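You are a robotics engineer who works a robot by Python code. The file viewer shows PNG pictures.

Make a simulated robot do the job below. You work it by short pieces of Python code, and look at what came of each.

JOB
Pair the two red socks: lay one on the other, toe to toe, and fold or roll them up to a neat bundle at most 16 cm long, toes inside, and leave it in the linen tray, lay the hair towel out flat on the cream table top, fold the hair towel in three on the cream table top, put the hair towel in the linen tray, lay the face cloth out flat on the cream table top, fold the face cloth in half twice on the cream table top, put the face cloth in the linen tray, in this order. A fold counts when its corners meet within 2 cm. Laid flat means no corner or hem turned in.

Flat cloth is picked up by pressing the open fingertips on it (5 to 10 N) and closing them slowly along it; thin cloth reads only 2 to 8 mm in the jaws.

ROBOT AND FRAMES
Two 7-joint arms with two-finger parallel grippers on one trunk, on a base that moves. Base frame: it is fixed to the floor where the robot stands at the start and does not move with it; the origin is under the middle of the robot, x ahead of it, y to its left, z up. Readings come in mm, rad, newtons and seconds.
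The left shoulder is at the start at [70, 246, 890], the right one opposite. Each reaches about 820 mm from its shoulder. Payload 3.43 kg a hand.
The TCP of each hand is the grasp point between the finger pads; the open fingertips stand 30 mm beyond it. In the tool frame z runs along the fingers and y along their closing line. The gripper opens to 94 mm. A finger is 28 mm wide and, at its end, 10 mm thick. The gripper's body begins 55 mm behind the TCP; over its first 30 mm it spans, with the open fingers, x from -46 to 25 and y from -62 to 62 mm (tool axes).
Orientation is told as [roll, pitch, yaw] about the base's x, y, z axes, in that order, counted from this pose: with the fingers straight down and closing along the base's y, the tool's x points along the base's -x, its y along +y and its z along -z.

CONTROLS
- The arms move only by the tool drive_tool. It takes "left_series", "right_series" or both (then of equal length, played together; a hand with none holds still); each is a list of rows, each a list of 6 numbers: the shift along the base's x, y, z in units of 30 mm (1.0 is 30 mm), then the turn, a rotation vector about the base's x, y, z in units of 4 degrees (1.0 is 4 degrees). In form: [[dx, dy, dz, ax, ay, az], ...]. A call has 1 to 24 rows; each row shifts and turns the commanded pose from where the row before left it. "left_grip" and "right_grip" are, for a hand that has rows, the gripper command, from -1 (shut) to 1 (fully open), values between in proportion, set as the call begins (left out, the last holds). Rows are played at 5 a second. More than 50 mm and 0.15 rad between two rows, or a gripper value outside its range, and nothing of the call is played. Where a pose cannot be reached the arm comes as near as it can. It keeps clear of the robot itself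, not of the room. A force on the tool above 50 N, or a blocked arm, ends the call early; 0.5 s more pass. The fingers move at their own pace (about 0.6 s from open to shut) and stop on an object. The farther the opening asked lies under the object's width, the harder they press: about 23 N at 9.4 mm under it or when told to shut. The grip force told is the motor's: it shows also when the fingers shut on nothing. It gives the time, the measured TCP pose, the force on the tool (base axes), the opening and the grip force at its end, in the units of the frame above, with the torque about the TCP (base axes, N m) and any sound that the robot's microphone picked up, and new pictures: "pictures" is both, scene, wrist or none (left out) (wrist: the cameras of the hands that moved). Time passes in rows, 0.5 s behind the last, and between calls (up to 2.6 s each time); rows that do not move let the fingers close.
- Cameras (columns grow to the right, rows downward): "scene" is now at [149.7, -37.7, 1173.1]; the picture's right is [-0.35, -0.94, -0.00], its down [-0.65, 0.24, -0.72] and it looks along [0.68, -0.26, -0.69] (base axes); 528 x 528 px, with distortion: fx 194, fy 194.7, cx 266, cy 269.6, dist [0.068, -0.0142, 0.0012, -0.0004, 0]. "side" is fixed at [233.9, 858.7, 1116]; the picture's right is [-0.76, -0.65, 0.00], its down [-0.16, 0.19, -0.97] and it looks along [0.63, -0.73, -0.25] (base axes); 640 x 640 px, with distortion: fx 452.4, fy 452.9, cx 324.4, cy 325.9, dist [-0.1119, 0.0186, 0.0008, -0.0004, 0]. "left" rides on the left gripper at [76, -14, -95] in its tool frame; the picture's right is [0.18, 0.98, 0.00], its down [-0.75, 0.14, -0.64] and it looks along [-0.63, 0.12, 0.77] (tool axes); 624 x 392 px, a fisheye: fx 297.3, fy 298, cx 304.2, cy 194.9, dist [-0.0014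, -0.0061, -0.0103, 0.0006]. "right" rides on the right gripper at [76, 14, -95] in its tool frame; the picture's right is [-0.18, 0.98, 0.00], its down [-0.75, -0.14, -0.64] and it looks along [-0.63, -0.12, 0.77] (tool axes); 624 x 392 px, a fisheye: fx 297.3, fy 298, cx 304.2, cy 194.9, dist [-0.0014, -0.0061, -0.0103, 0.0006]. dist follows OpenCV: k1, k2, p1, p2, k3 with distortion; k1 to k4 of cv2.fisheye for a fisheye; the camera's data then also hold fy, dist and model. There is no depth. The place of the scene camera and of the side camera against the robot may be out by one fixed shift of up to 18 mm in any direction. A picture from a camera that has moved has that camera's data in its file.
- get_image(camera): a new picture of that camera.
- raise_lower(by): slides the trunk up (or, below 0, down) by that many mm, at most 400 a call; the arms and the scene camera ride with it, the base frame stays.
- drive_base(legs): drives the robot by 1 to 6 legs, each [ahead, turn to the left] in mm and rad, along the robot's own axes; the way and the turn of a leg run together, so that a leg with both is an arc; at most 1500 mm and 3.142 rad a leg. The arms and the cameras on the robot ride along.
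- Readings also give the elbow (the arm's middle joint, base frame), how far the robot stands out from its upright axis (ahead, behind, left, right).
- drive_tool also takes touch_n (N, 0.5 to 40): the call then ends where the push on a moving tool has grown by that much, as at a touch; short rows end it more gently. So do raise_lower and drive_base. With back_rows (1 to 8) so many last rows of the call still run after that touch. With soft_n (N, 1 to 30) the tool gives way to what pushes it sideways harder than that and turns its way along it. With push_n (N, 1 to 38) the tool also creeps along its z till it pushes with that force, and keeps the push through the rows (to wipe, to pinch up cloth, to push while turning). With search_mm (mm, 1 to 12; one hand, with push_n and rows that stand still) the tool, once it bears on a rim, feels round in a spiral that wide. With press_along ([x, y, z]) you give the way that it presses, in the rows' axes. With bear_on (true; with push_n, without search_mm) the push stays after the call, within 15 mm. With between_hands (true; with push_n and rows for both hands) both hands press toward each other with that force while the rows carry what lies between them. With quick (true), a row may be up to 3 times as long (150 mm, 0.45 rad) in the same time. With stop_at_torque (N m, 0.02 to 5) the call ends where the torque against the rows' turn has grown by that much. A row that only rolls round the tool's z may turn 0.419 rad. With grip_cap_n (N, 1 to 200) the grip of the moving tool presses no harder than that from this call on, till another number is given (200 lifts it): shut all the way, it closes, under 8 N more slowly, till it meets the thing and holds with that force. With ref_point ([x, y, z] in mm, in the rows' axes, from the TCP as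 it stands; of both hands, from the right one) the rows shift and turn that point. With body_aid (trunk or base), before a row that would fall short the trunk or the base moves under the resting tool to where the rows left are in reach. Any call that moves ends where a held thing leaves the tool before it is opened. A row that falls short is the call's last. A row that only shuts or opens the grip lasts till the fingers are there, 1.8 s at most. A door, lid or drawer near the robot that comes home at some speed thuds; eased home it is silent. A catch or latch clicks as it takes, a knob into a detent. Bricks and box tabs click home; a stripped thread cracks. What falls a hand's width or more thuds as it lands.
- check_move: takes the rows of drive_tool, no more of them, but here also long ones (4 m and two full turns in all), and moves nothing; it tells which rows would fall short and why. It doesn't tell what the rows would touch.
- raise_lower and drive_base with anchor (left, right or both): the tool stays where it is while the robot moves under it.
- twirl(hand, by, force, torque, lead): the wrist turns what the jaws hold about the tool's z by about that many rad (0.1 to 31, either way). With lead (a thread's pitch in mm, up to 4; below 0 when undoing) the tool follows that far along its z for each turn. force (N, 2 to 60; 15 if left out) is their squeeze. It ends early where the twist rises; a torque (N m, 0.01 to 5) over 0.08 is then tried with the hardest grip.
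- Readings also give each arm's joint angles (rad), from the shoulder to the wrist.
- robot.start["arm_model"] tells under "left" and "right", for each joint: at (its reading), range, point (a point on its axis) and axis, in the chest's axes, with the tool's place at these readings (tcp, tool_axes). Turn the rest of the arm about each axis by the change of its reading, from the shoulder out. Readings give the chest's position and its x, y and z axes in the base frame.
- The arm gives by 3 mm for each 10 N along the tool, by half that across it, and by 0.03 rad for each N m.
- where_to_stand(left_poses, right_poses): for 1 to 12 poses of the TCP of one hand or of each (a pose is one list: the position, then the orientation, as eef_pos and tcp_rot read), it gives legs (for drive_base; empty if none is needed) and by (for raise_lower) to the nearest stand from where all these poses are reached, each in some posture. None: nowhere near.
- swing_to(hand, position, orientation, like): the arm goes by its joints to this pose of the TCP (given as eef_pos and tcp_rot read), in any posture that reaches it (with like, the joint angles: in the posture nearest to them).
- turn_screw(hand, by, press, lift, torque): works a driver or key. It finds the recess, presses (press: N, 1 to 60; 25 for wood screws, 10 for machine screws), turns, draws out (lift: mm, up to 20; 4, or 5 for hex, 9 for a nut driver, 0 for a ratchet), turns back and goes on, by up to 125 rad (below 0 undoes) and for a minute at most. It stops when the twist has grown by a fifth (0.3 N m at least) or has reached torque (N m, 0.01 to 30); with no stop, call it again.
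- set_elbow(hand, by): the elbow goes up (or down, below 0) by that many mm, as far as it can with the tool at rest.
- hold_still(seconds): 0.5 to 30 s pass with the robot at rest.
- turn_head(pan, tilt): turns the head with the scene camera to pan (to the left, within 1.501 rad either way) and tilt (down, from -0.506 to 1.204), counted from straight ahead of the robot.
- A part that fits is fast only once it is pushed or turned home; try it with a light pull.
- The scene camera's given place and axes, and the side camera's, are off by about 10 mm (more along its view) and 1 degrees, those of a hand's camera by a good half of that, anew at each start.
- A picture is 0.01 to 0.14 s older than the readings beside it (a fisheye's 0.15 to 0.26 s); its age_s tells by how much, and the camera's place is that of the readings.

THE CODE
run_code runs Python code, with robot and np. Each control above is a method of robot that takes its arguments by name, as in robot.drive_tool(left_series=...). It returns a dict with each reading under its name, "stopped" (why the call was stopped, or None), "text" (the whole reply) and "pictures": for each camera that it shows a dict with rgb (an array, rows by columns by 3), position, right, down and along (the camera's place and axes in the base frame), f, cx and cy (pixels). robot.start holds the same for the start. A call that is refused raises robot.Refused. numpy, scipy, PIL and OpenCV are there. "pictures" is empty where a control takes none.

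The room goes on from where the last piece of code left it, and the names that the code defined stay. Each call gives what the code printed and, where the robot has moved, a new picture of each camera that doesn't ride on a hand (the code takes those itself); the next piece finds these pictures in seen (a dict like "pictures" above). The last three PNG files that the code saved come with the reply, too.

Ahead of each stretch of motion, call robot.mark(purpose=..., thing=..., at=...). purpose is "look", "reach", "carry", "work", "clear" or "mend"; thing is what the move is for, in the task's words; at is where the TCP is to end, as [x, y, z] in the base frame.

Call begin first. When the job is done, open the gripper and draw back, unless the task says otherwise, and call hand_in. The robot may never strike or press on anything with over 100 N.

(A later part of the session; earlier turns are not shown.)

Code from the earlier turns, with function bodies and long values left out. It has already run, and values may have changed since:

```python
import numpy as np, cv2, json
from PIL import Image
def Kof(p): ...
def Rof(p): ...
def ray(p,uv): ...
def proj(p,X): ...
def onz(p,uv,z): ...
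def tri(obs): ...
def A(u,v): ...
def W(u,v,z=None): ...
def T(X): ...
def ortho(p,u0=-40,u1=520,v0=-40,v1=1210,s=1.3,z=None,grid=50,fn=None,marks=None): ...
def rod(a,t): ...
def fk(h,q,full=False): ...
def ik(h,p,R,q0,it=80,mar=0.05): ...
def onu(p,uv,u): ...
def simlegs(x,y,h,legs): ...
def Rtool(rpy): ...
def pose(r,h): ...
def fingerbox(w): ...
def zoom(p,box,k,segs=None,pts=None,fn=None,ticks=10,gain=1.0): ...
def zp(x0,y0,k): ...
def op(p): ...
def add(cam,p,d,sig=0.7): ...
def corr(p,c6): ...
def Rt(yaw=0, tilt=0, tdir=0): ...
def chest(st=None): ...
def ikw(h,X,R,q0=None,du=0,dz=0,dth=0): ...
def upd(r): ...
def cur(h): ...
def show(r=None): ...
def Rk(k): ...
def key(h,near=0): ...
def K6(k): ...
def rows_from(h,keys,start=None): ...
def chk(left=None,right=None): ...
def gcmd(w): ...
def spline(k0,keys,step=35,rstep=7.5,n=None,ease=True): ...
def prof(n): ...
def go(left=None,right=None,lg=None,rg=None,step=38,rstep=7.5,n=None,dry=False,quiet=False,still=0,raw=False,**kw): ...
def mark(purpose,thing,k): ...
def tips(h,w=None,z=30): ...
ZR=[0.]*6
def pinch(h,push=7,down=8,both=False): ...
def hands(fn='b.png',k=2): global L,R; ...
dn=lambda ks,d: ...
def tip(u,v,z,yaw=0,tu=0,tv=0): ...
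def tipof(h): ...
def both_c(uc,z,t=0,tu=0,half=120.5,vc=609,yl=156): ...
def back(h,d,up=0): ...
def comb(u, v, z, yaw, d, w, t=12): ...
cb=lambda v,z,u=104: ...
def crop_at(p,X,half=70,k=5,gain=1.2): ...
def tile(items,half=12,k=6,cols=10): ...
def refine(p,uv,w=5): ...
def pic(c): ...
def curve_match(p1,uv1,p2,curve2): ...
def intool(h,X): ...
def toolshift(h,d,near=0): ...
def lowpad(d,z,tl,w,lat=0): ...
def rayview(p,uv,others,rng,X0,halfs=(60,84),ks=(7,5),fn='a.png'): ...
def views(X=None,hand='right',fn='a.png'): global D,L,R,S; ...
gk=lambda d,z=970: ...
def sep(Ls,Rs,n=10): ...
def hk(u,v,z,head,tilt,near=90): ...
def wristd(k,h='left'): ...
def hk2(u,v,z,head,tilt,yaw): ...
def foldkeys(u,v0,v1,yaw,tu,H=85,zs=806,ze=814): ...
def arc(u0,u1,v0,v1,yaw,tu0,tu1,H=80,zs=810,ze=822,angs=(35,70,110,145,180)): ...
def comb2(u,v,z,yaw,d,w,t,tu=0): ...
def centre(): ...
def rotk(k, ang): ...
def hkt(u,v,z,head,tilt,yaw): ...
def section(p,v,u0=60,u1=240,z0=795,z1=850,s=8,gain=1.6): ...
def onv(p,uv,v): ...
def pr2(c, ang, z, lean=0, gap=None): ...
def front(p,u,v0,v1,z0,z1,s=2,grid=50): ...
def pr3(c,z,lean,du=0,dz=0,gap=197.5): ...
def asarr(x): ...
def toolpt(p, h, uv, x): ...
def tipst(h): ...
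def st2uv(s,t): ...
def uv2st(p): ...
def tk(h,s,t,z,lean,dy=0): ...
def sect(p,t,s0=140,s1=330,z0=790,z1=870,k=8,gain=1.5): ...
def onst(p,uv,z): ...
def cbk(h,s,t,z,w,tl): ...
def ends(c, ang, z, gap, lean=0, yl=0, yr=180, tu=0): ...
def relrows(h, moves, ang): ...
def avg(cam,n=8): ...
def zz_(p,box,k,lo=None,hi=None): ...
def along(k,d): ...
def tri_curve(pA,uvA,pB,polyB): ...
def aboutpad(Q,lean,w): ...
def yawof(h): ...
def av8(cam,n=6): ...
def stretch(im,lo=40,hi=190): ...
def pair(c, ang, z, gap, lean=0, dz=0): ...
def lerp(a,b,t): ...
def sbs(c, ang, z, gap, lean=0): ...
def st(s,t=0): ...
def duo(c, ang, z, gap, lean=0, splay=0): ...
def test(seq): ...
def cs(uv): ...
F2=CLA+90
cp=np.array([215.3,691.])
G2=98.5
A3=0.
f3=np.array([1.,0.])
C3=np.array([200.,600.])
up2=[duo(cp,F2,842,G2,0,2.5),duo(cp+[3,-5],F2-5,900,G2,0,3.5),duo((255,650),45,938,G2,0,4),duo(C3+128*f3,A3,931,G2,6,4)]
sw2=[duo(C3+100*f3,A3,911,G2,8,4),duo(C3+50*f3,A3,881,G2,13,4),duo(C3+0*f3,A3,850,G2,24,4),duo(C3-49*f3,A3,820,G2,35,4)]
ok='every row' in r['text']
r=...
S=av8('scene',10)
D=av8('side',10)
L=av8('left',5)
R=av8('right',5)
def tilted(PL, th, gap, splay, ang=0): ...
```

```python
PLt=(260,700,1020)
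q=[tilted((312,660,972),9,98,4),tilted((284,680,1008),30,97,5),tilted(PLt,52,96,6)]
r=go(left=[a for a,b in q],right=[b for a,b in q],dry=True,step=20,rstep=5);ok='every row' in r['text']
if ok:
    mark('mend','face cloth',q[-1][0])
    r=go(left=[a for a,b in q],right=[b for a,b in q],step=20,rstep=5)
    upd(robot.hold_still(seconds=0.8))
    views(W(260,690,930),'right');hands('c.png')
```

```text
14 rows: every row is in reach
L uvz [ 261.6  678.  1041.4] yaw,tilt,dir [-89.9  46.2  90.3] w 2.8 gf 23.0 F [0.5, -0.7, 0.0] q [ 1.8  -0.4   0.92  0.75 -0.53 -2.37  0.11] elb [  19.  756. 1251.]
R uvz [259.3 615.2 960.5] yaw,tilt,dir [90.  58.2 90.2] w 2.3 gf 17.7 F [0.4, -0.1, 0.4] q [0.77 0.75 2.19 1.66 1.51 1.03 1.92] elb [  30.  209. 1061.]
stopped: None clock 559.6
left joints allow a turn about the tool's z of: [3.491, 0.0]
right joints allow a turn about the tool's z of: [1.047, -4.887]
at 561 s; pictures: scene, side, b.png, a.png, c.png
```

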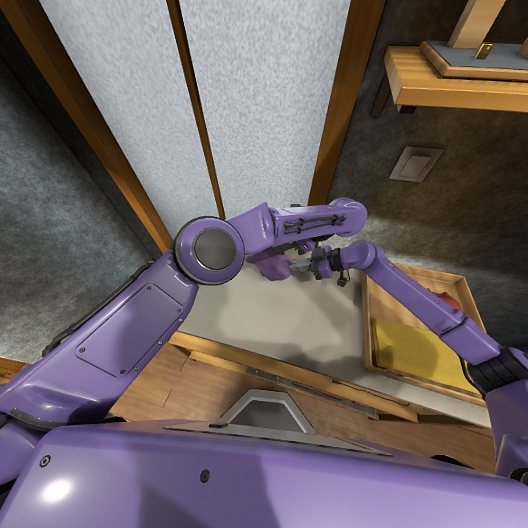

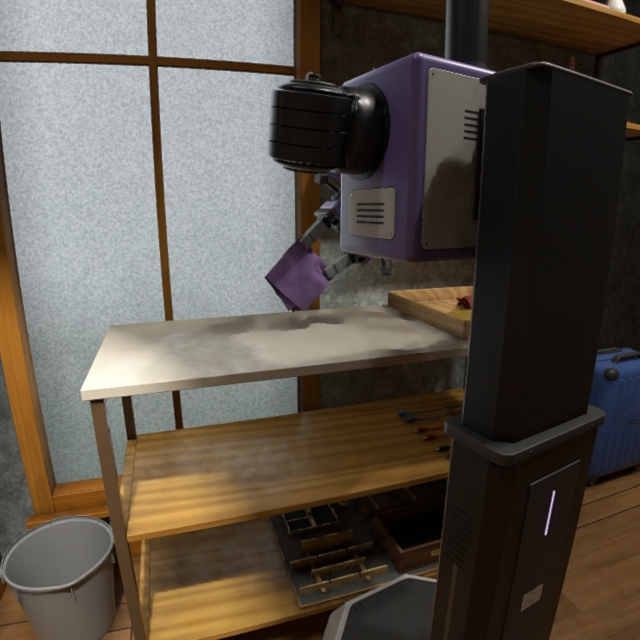

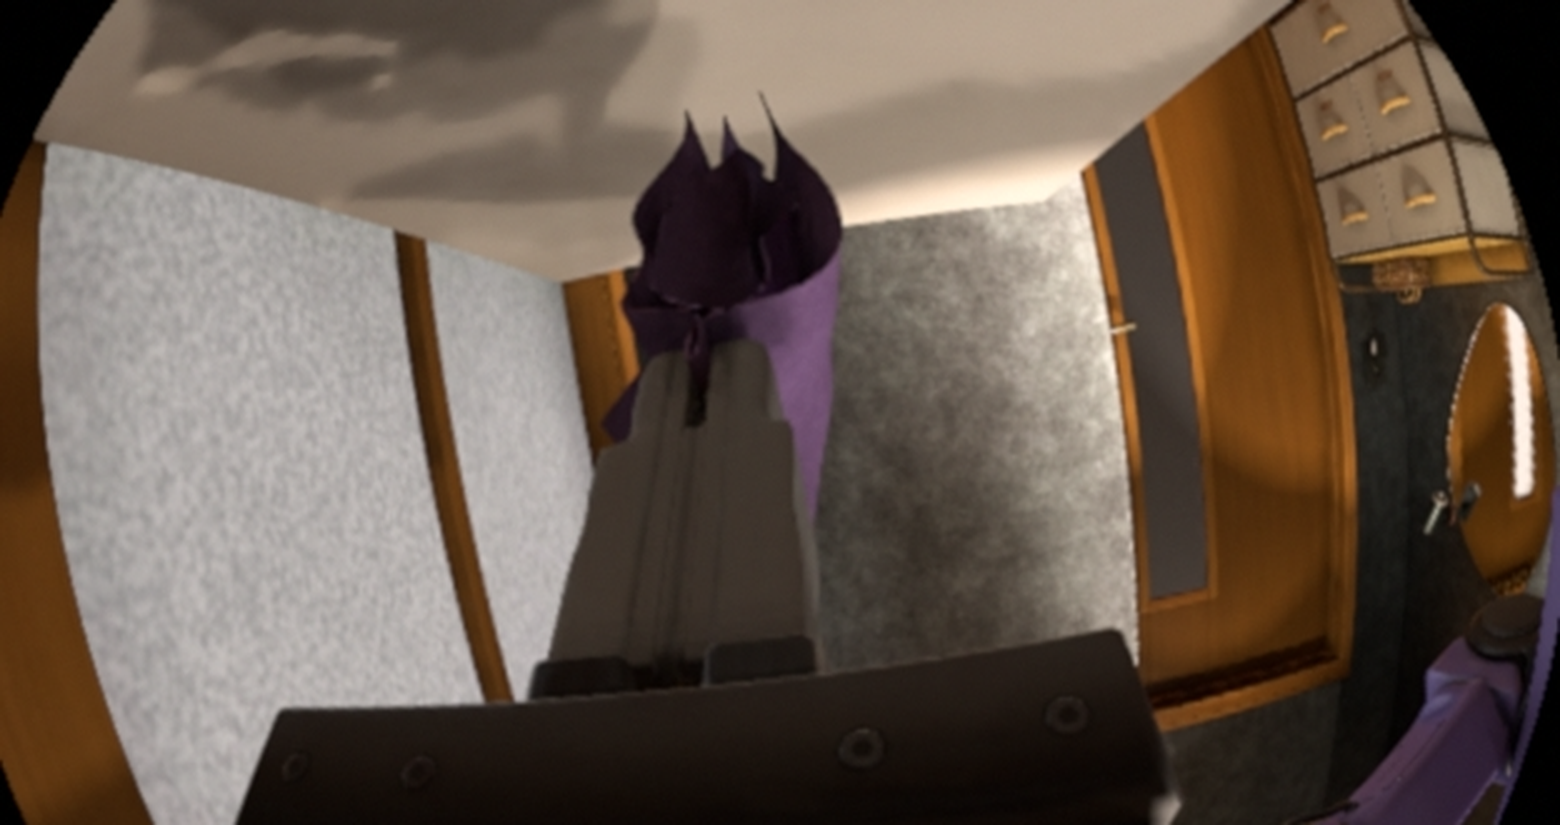

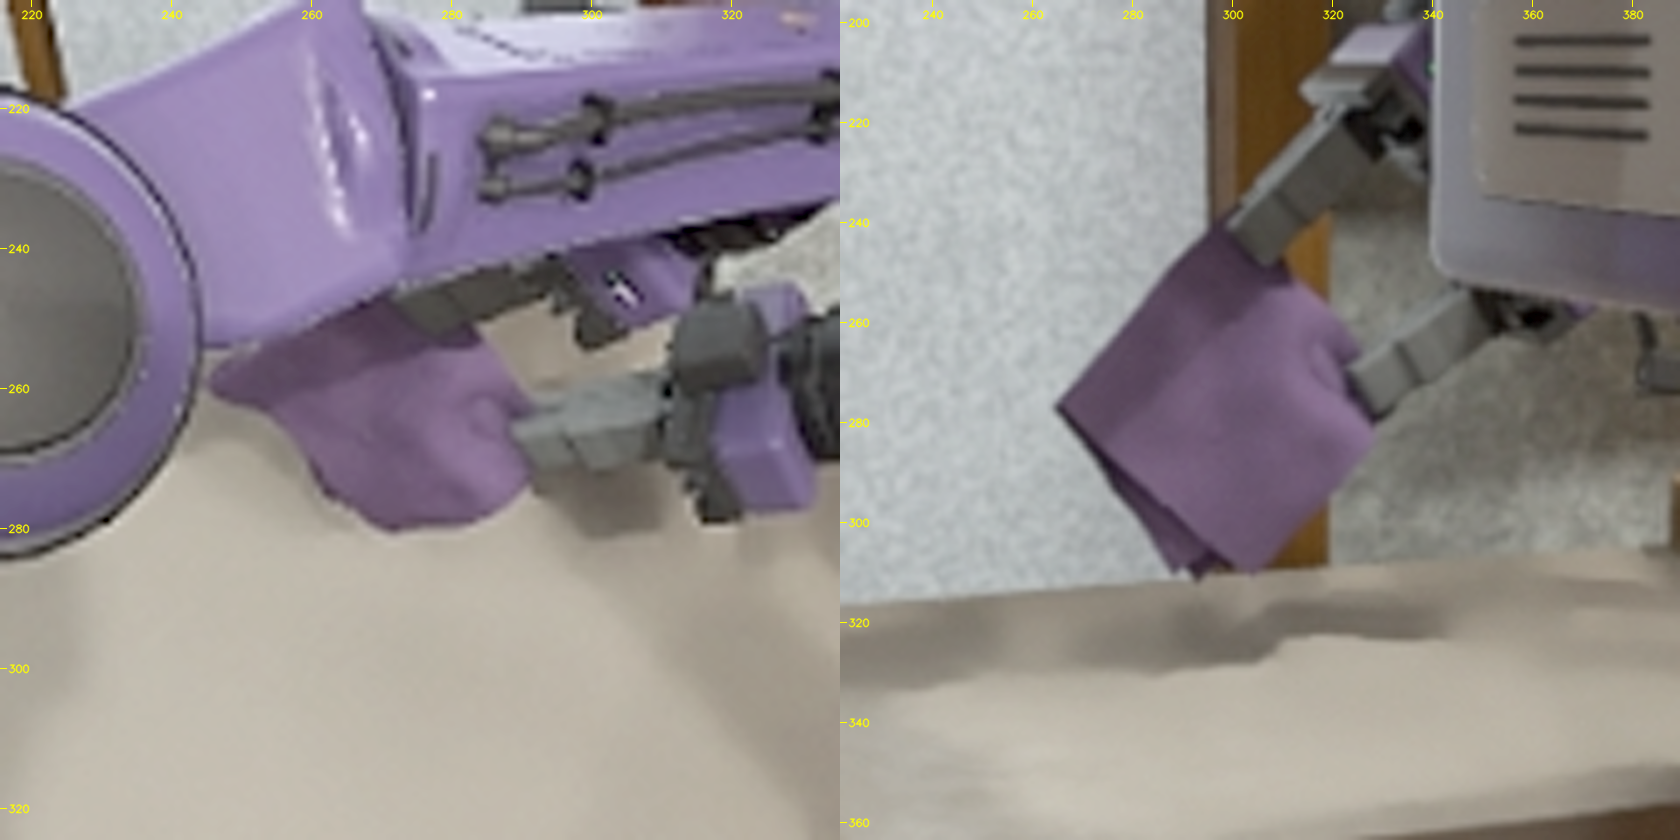

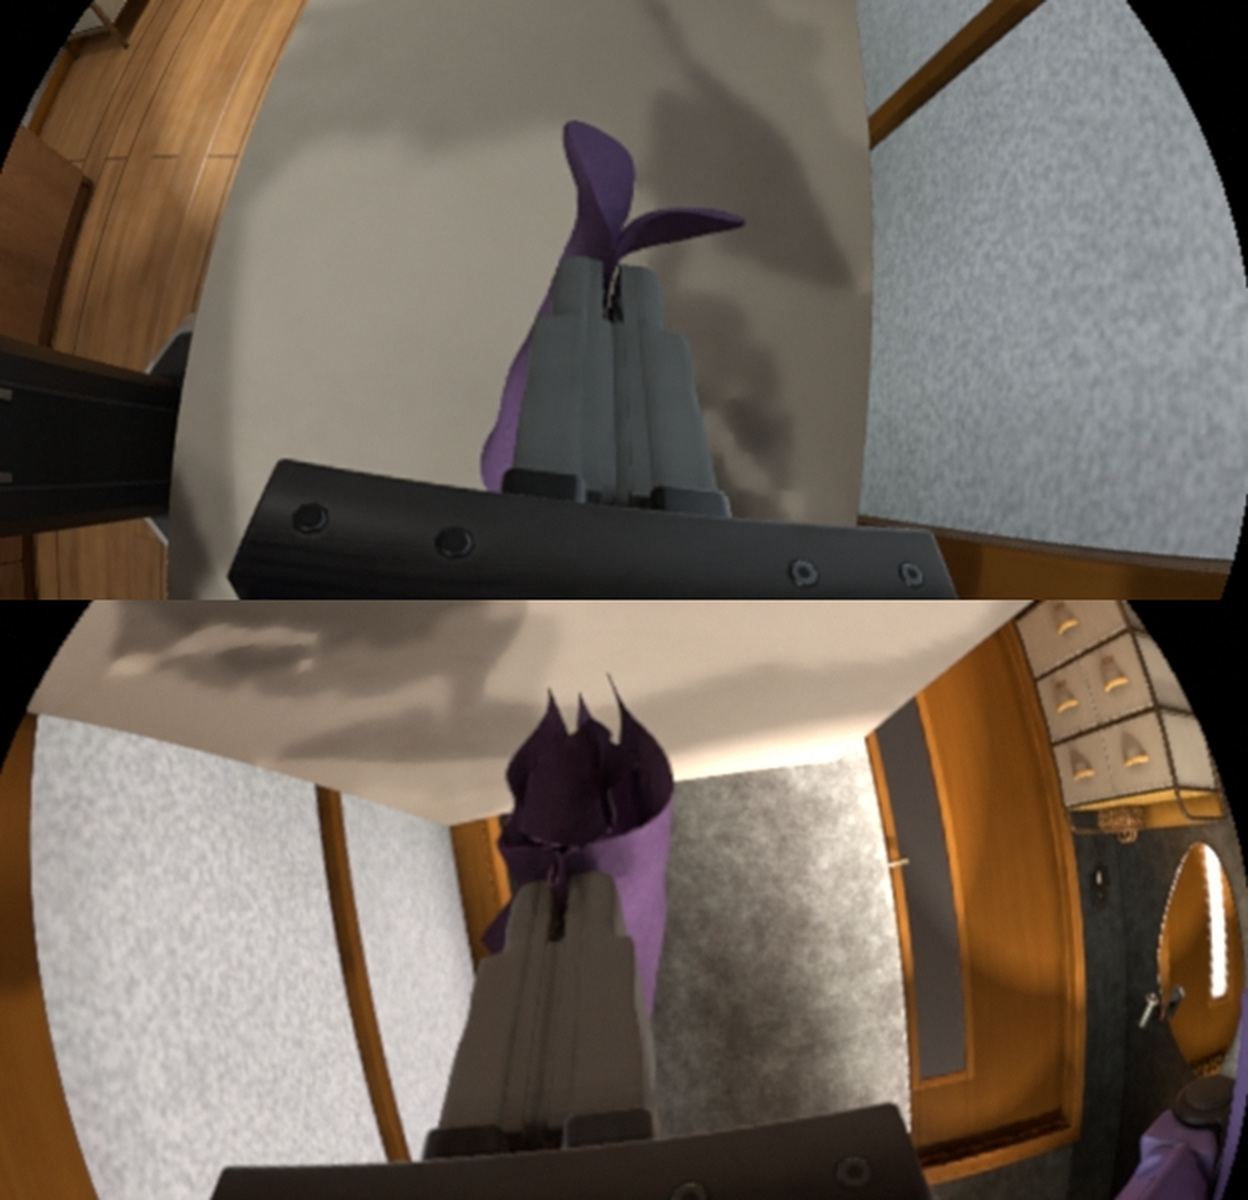

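```python
R=avg('right',24);S=av8('scene',8);D=av8('side',10);L=av8('left',4)
Rr=dict(R);Rr['rgb']=(255*((R['rgb']-4).clip(0)/110).clip(0,1)**0.6).astype(np.uint8)
Image.fromarray(zoom(Rr,(230,25,350,180),9)).save('a.png')
Image.fromarray(stretch(zoom(D,(258,232,345,318),14,ticks=5),30,170)).save('b.png')
R['rgb']=R['rgb'].clip(0,255).astype(np.uint8)
for nm,o in [('outer near',[(D,(304.5,310)),(R,(304,37))]),('mid',[(D,(293,311.5)),(R,(290,47))]),('far',[(D,(288,310.5)),(R,(274.7,44.5))])]:
    X,e=tri(o);print(nm,T(X).round(0),np.round(e,1))
```

```text
outer near [242. 701. 857.] [0.2 0.7]
mid [255. 727. 853.] [0.2 0.7]
far [269. 735. 849.] [1.4 4.2]
at 561 s; pictures: a.png, b.png
```

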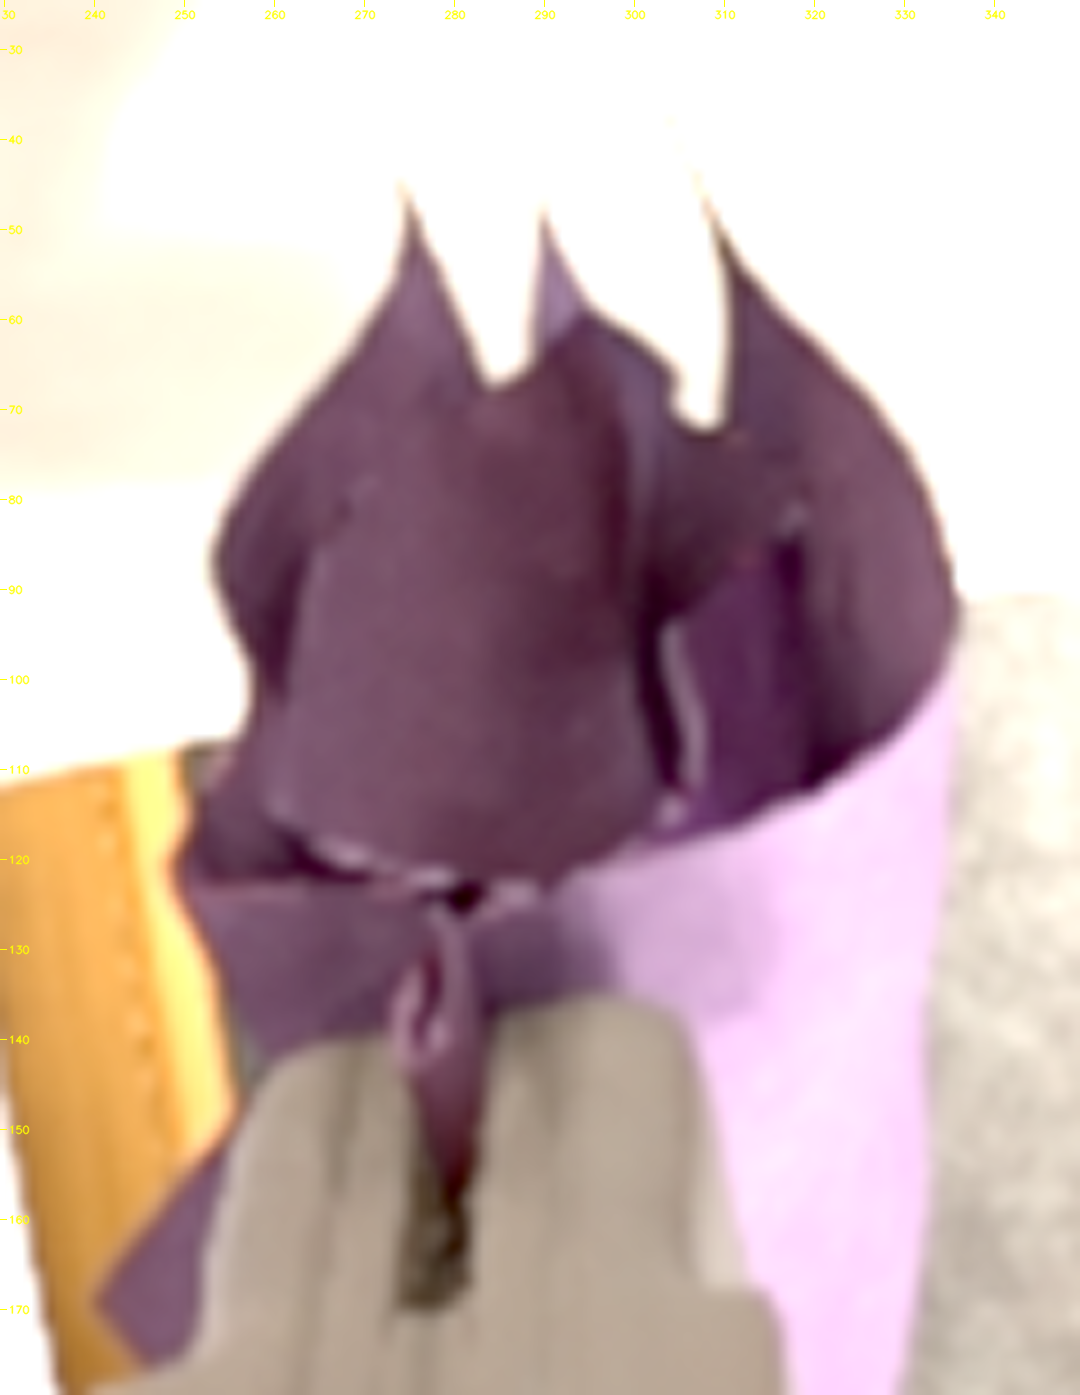

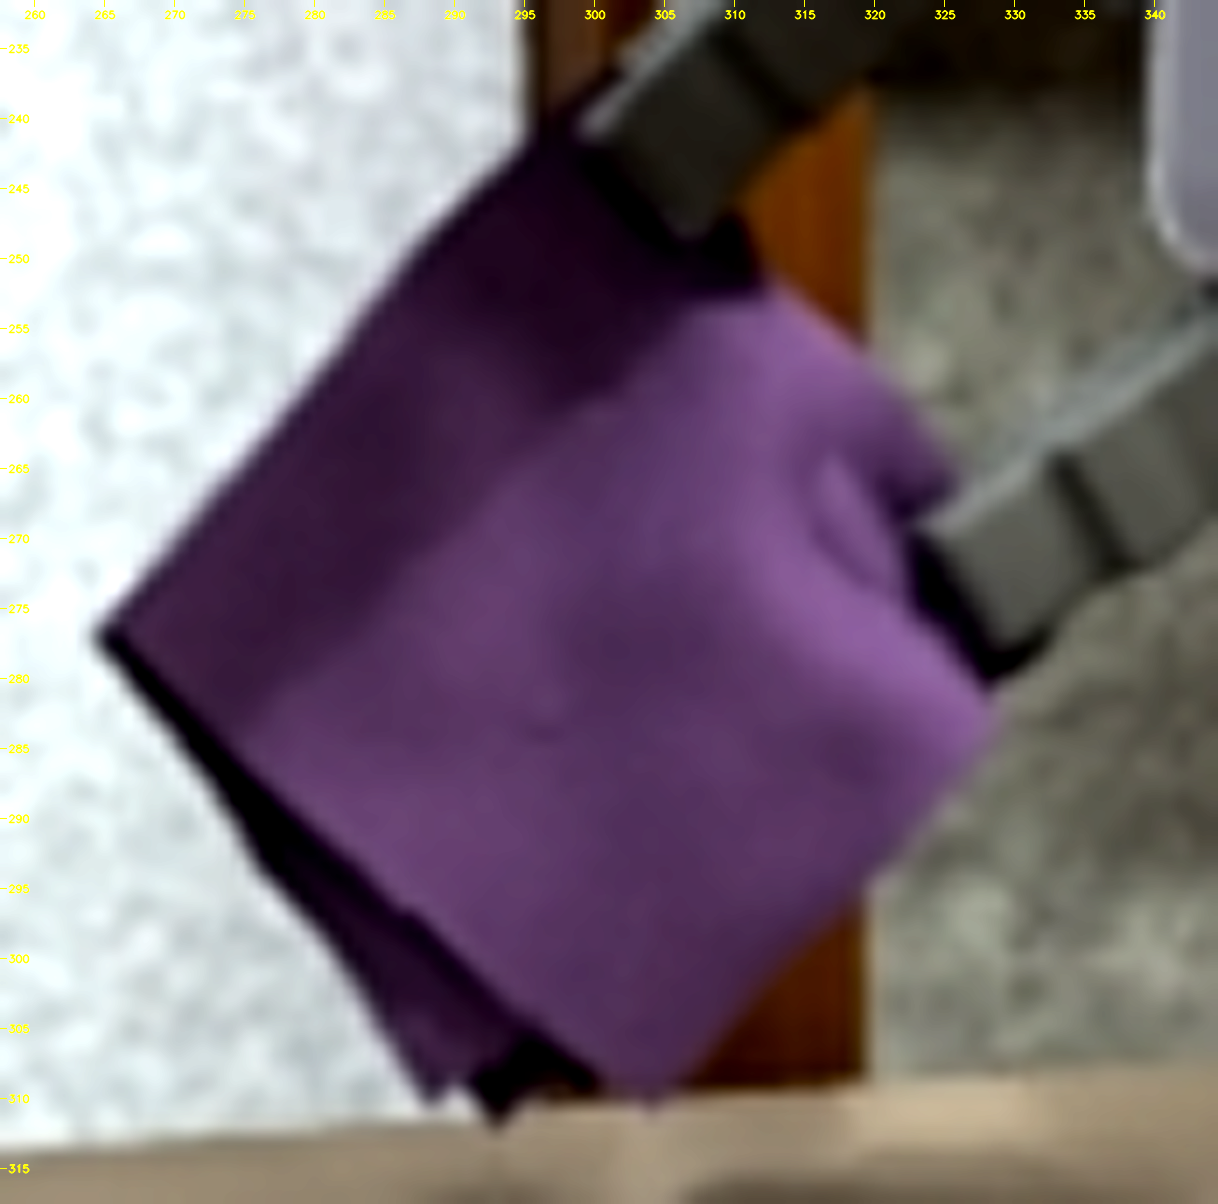

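```python
r=upd(robot.drive_tool(right_series=[ZR]*5,right_grip=gcmd(66)));show(r)
def rlook(n=16):
    global R,D,S,L
    R=avg('right',n);S=av8('scene',6);D=av8('side',8);L=av8('left',3)
    Rr=dict(R);Rr['rgb']=(255*((R['rgb']-4).clip(0)/110).clip(0,1)**0.6).astype(np.uint8)
    Image.fromarray(zoom(Rr,(170,10,410,200),6)).save('a.png');R['rgb']=R['rgb'].clip(0,255).astype(np.uint8)
    Image.fromarray(np.hstack([stretch(zoom(D,(258,232,345,318),10,ticks=5),30,170),stretch(zoom(S,(240,225,326,311),10,ticks=5),30,190)])).save('b.png')
rlook()
```

```text
L uvz [ 261.8  677.8 1041.4] yaw,tilt,dir [-89.9  46.2  90.3] w 2.8 gf 23.3 F [0.2, 0.0, -0.2] q [ 1.8  -0.4   0.92  0.75 -0.53 -2.37  0.11] elb [  19.  756. 1251.]
R uvz [259.6 614.8 960.3] yaw,tilt,dir [90.  58.2 90.3] w 65.4 gf 0.0 F [0.0, -0.2, -0.4] q [0.77 0.75 2.19 1.66 1.51 1.03 1.91] elb [  30.  209. 1061.]
stopped: None clock 562.1
right joints allow a turn about the tool's z of: [1.047, -4.887]
at 562 s; pictures: scene, side, a.png, b.png
```

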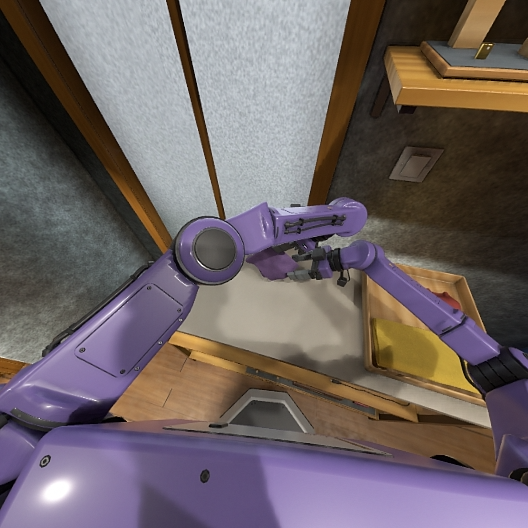

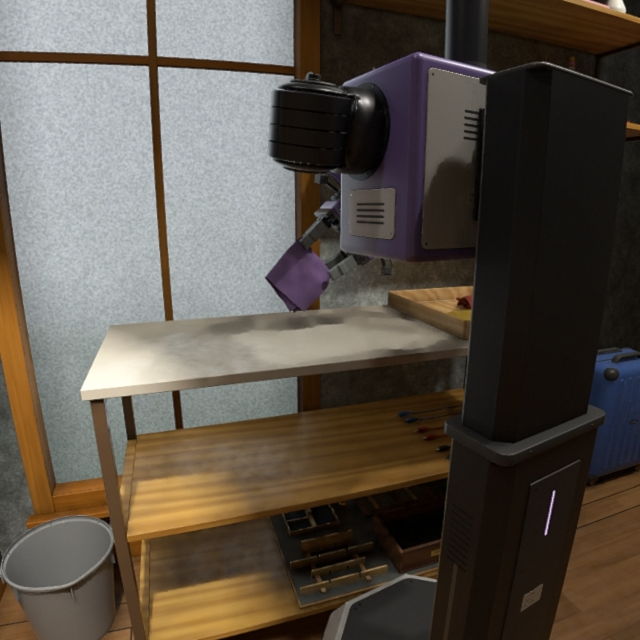

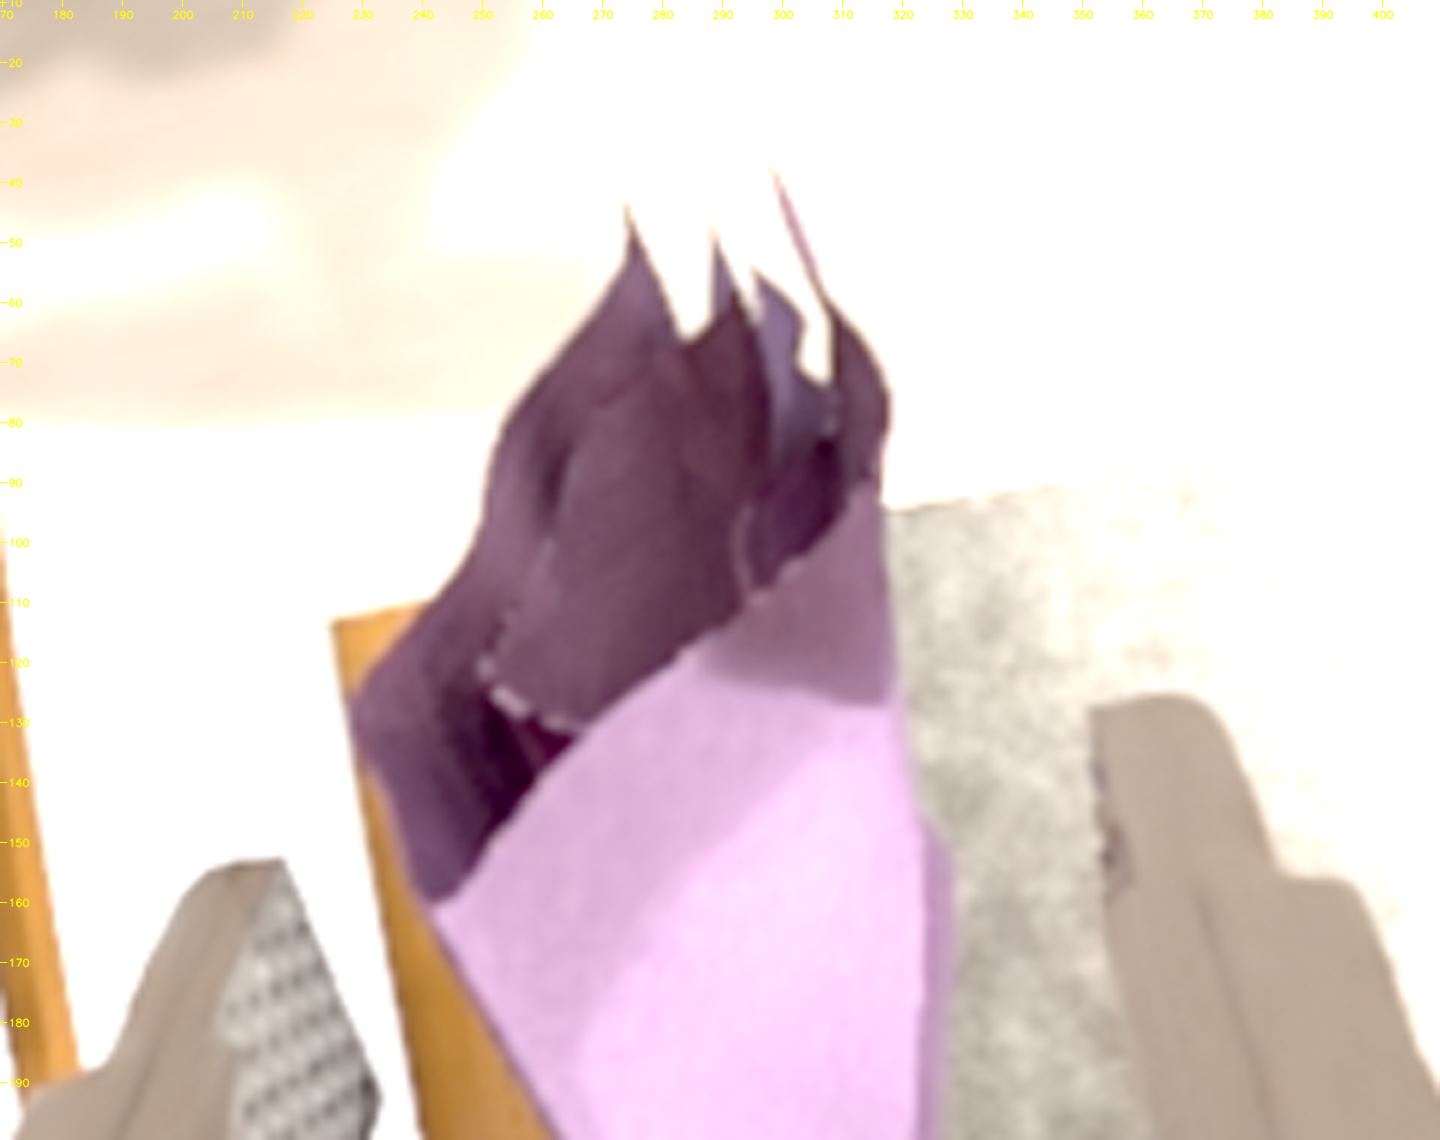

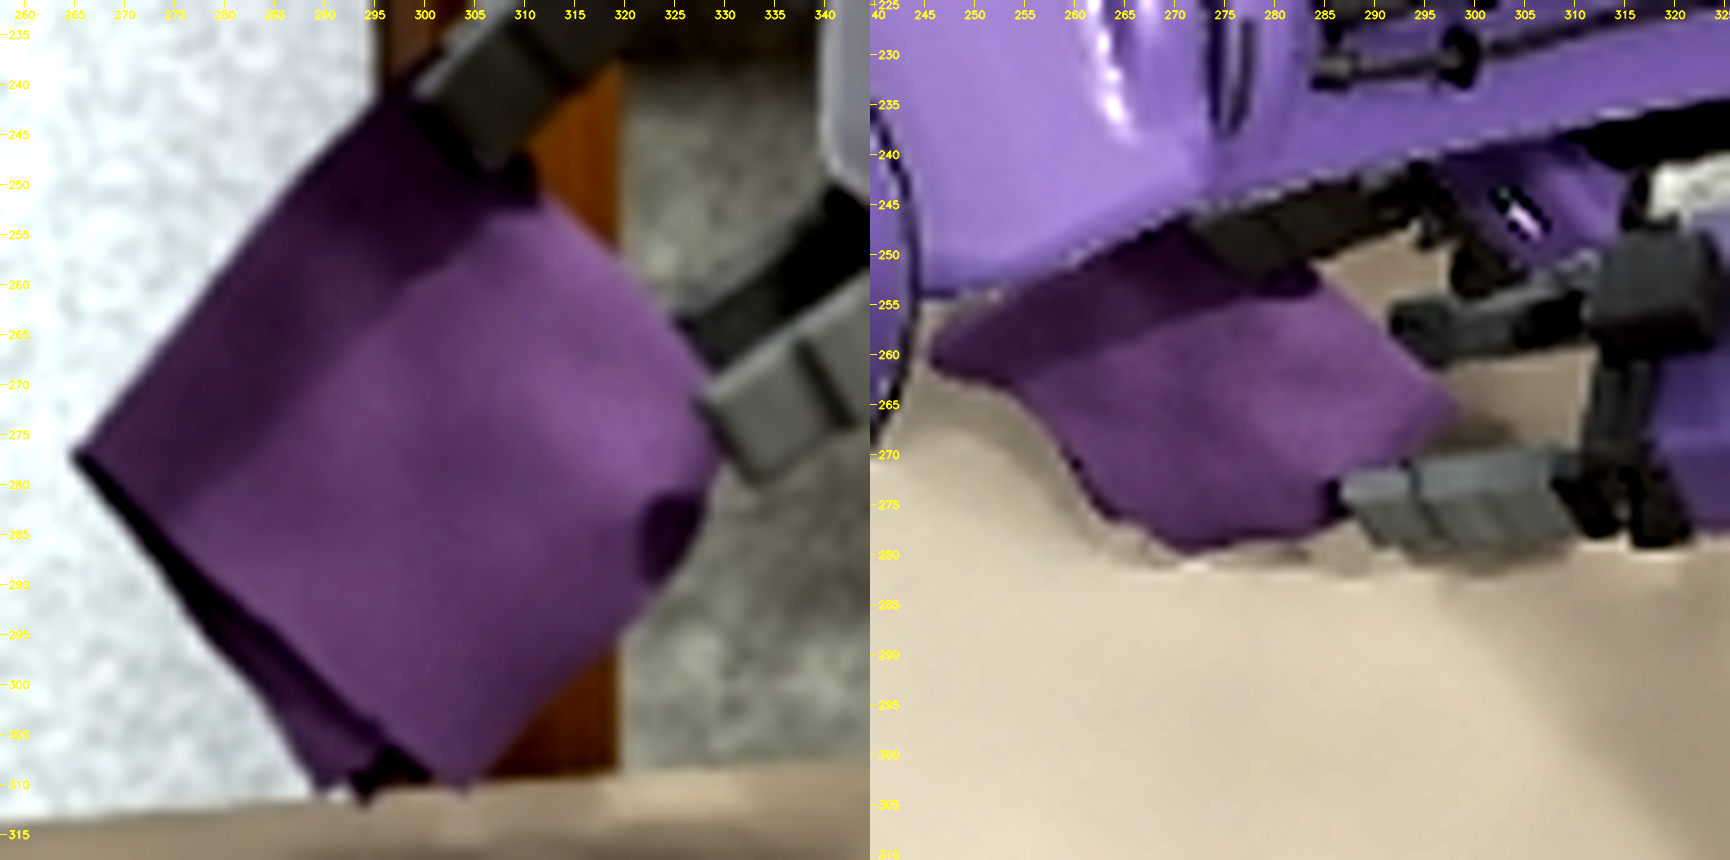

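```python
P_,Rm=cur('right')
def ontool(p,uv,x):
    d=ray(p,uv)[0];o=np.array(p['position']);dl=Rm.T@d;ol=Rm.T@(o-P_);t=(x-ol[0])/dl[0];return (ol+t*dl).round(0)
X,e=tri([(S,(298.7,265)),(R,(242,160))]);print('outer apex',(Rm.T@(X-P_)).round(0),e,T(X).round())
for nm,pts in (('outer',[(252,85),(248,103),(229,128),(242,160),(270,130),(295,110),(313,92),(317,75)]),('inner',[(283,66),(265,85),(258,105),(250,121),(265,131),(294,110),(294,95),(303,70)])):
    for x in (18,8): print(nm,x,[tuple(ontool(R,q_,x)[1:]) for q_ in pts])
for dq in ((289.5,311),(294,312),(304,311)):
    for rq in ((274,44),(289,48),(295,54),(298,38)):
        X,e=tri([(D,dq),(R,rq)])
        if e[1]<2.5: print(dq,rq,T(X).round(),(Rm.T@(X-P_)).round(0),np.round(e,1),np.linalg.norm(X-W(261.8,690,1030)).round())
```

```text
outer apex [ 16. -15.  13.] [0.0075124904243880925, 0.018949804561078407] [275. 617. 940.]
outer 18 [(np.float64(-26.0), np.float64(113.0)), (np.float64(-23.0), np.float64(76.0)), (np.float64(-28.0), np.float64(45.0)), (np.float64(-14.0), np.float64(10.0)), (np.float64(-5.0), np.float64(33.0)), (np.float64(7.0), np.float64(51.0)), (np.float64(17.0), np.float64(73.0)), (np.float64(21.0), np.float64(106.0))]
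outer 8 [(np.float64(-34.0), np.float64(147.0)), (np.float64(-31.0), np.float64(104.0)), (np.float64(-37.0), np.float64(68.0)), (np.float64(-21.0), np.float64(27.0)), (np.float64(-9.0), np.float64(53.0)), (np.float64(4.0), np.float64(75.0)), (np.float64(16.0), np.float64(101.0)), (np.float64(20.0), np.float64(139.0))]
inner 18 [(np.float64(-6.0), np.float64(149.0)), (np.float64(-16.0), np.float64(106.0)), (np.float64(-15.0), np.float64(69.0)), (np.float64(-17.0), np.float64(48.0)), (np.float64(-7.0), np.float64(33.0)), (np.float64(6.0), np.float64(51.0)), (np.float64(6.0), np.float64(74.0)), (np.float64(11.0), np.float64(125.0))]
inner 8 [(np.float64(-11.0), np.float64(190.0)), (np.float64(-22.0), np.float64(139.0)), (np.float64(-22.0), np.float64(96.0)), (np.float64(-24.0), np.float64(71.0)), (np.float64(-12.0), np.float64(53.0)), (np.float64(4.0), np.float64(75.0)), (np.float64(3.0), np.float64(102.0)), (np.float64(9.0), np.float64(161.0))]
(289.5, 311) (289, 48) [258. 735. 852.] [ 29.   1. 159.] [0.6 1.6] 184.0
(289.5, 311) (295, 54) [253. 737. 855.] [ 25.   5. 159.] [0.4 1.1] 181.0
(294, 312) (274, 44) [267. 722. 848.] [ 39.  -8. 150.] [0.4 1.2] 184.0
at 562 s; pictures: none, as the robot has not moved
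```

```python
Ls=[tip(245,722,1060,-90,0,42),tip(215,755,1125,-90,0,31),tip(205,768,1150,-90,0,26)]
Rs=[tip(250,640,945,90,0,64),tip(212,672,975,90,0,82),tip(192,700,998,90,0,92)]
r=go(left=Ls,right=Rs,dry=True,step=22,rstep=5);ok='every row' in r['text']
if ok:
    mark('mend','face cloth',Rs[-1])
    r=go(left=Ls,right=Rs,step=22,rstep=5)
    upd(robot.hold_still(seconds=0.6))
    R=avg('right',10);S=av8('scene',6);D=av8('side',8);L=av8('left',3)
    Rr=dict(R);Rr['rgb']=(255*((R['rgb']-4).clip(0)/170).clip(0,1)**0.7).astype(np.uint8);R['rgb']=R['rgb'].clip(0,255).astype(np.uint8)
    Image.fromarray(zoom(Rr,(150,40,430,270),5)).save('a.png')
    Image.fromarray(np.hstack([crop_at(S,W(200,770,1050),60,7,1.3),crop_at(D,W(200,770,1050),60,7,1.3)])).save('b.png')
```

```text
10 rows: every row is in reach
L uvz [ 204.6  755.3 1176.9] yaw,tilt,dir [-90.1  25.9  89.6] w 2.8 gf 22.8 F [0.9, 0.2, -0.3] q [ 2.2   0.2   1.17  1.43 -0.41 -2.24  0.1 ] elb [ -27.  917. 1371.]
R uvz [192.7 671.5 996.4] yaw,tilt,dir [89.7 92.2 89.9] w 65.4 gf 0.1 F [-0.6, -0.2, 0.0] q [0.45 0.66 2.31 1.77 2.17 0.72 1.39] elb [ -24.  221. 1004.]
stopped: None clock 564.7
left joints allow a turn about the tool's z of: [3.491, -2.967]
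right joints allow a turn about the tool's z of: [1.92, -4.538]
at 566 s; pictures: scene, side, a.png, b.png
```

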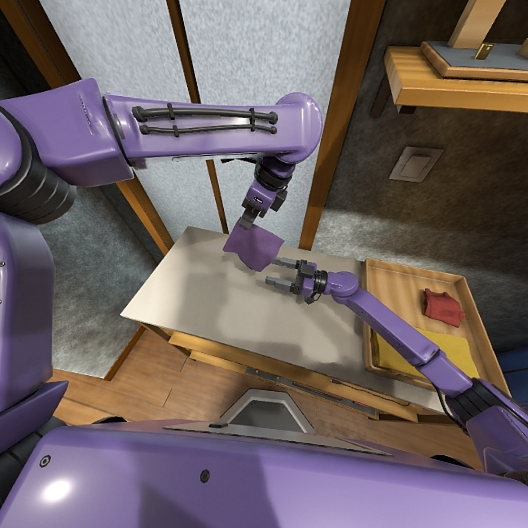

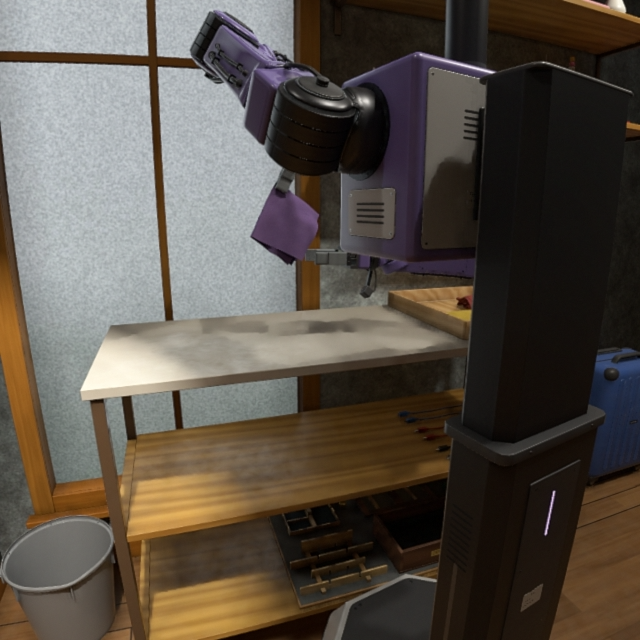

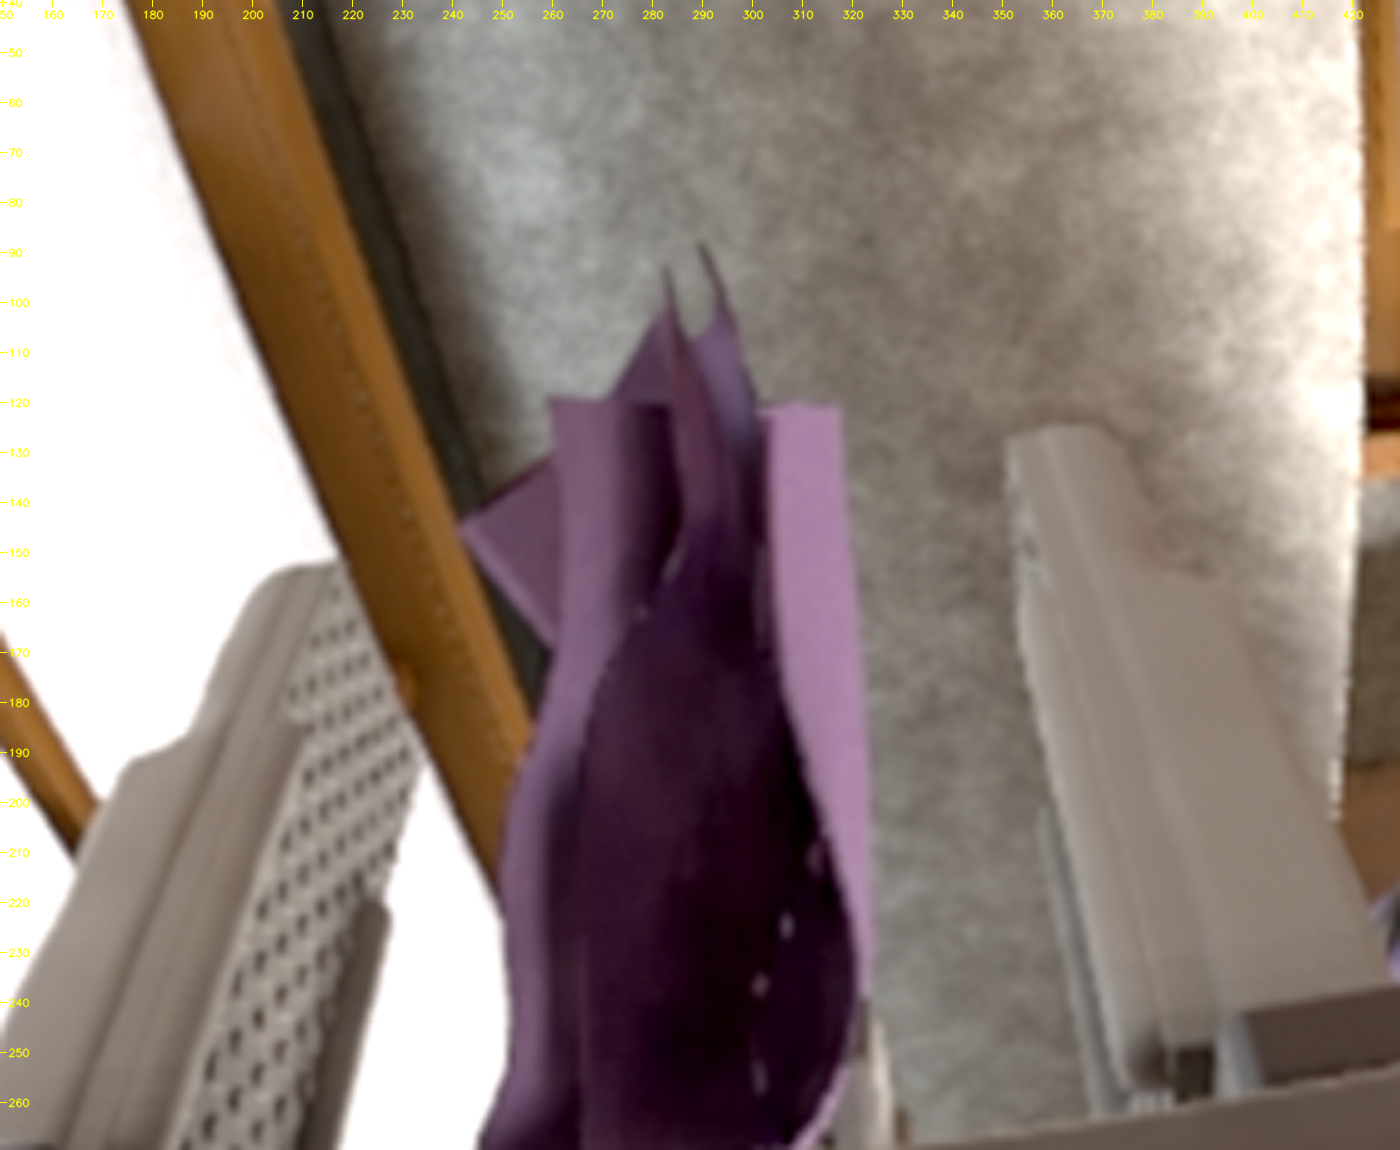

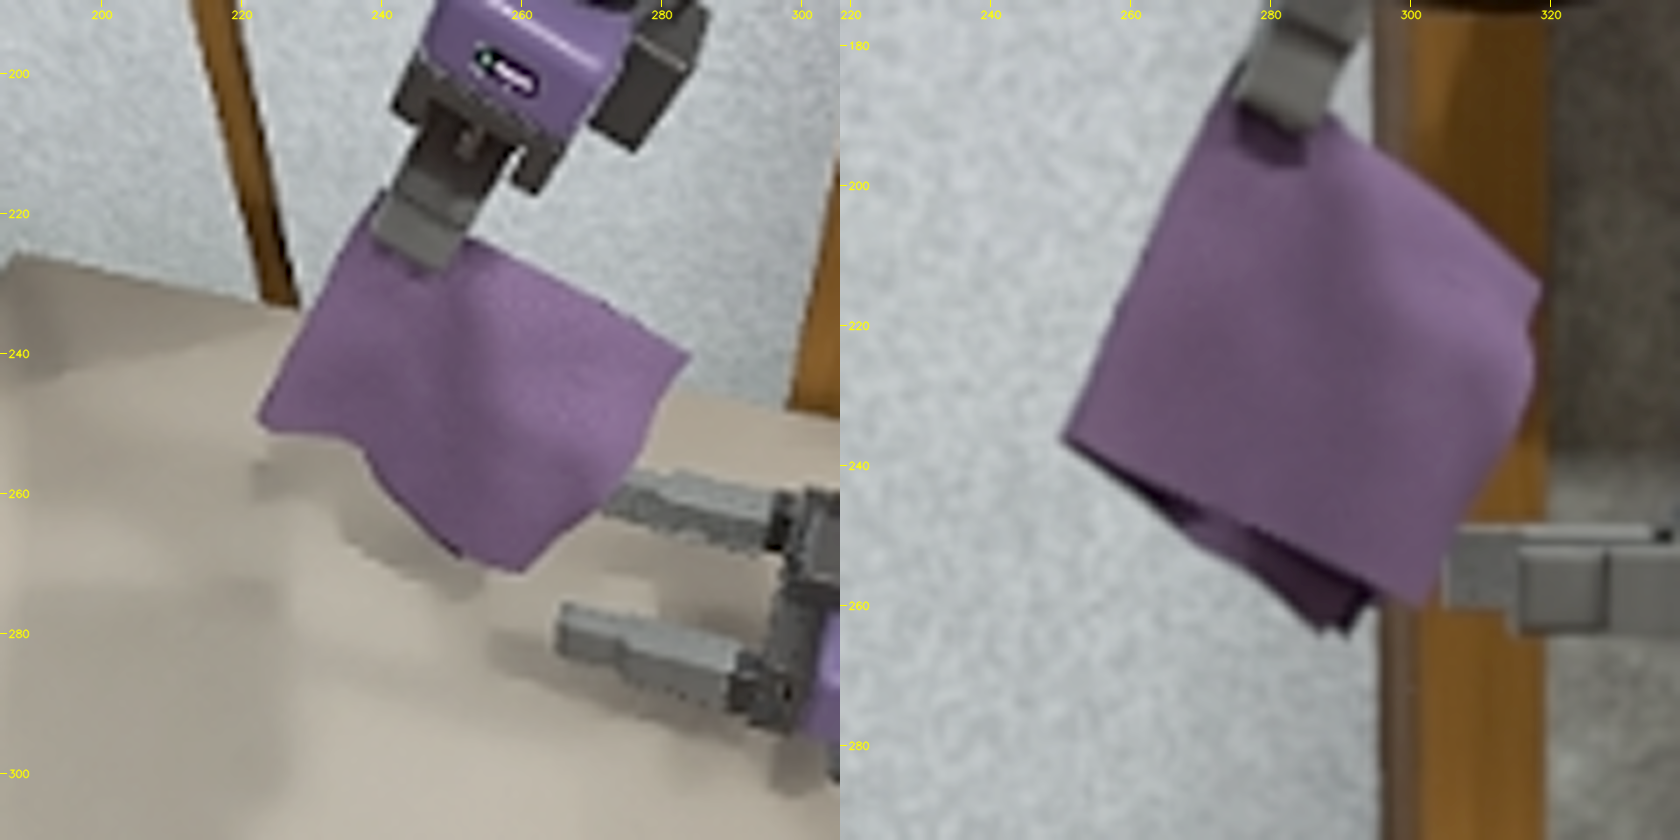

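```python
P_,Rm=cur('right')
def tl_(X): return (Rm.T@(X-P_)).round(1)
for nm,o in [('outer near',[(S,(260.3,271.2)),(D,(301.5,260.5)),(R,(303,122))]),('outer near b',[(S,(260.3,271.2)),(D,(301.5,260.5)),(R,(317.5,121))]),('sd',[(S,(260.3,271.2)),(D,(301.5,260.5))]),
             ('inner1',[(D,(287,263.7)),(R,(283,93))]),('inner2',[(D,(291,264.5)),(R,(290,88))]),('inner1x',[(D,(287,263.7)),(R,(290,88))]),('apex',[(S,(284,240.3)),(D,(318.7,214))])]:
    X,e=tri(o);print(nm,T(X).round(0),tl_(X),np.round(e,1),proj(R,X).round())
for x_ in (5,0,-5):print('far corner if x=',x_,ontool(R,(260,119),x_))
Image.fromarray(np.hstack([stretch(zoom(D,(270,225,330,275),14,ticks=5),20,150),stretch(zoom(S,(235,235,290,285),14,ticks=5),40,190)])).save('b.png')
Image.fromarray(L['rgb'][:300]).resize((1248,600),Image.LANCZOS).save('c.png')
```

```text
outer near [182. 725. 989.] [ 9.1 10.5 52.7] [0.3 0.4 1.3] [[304. 122.]]
outer near b [177. 725. 991.] [ 7.4 15.4 53.3] [0.9 0.5 4. ] [[314. 122.]]
sd [181. 725. 990.] [ 8.6 11.7 52.9] [0.2 0.3] [[307. 122.]]
inner1 [194. 755. 982.] [17.3 -1.2 83.4] [0.1 0.6] [[283.  92.]]
inner2 [188. 748. 979.] [20.3  4.4 75.7] [0.6 2.4] [[290.  90.]]
inner1x [189. 757. 982.] [17.9  3.5 84.9] [0.4 1.3] [[290.  89.]]
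apex [ 223.  669. 1095.] [-98.5 -30.6   1.1] [0.3 0.4] [[275. 315.]]
far corner if x= 5 [  5. -18.  77.]
far corner if x= 0 [  0. -21.  89.]
far corner if x= -5 [ -5. -24. 101.]
at 566 s; pictures: b.png, c.png
```

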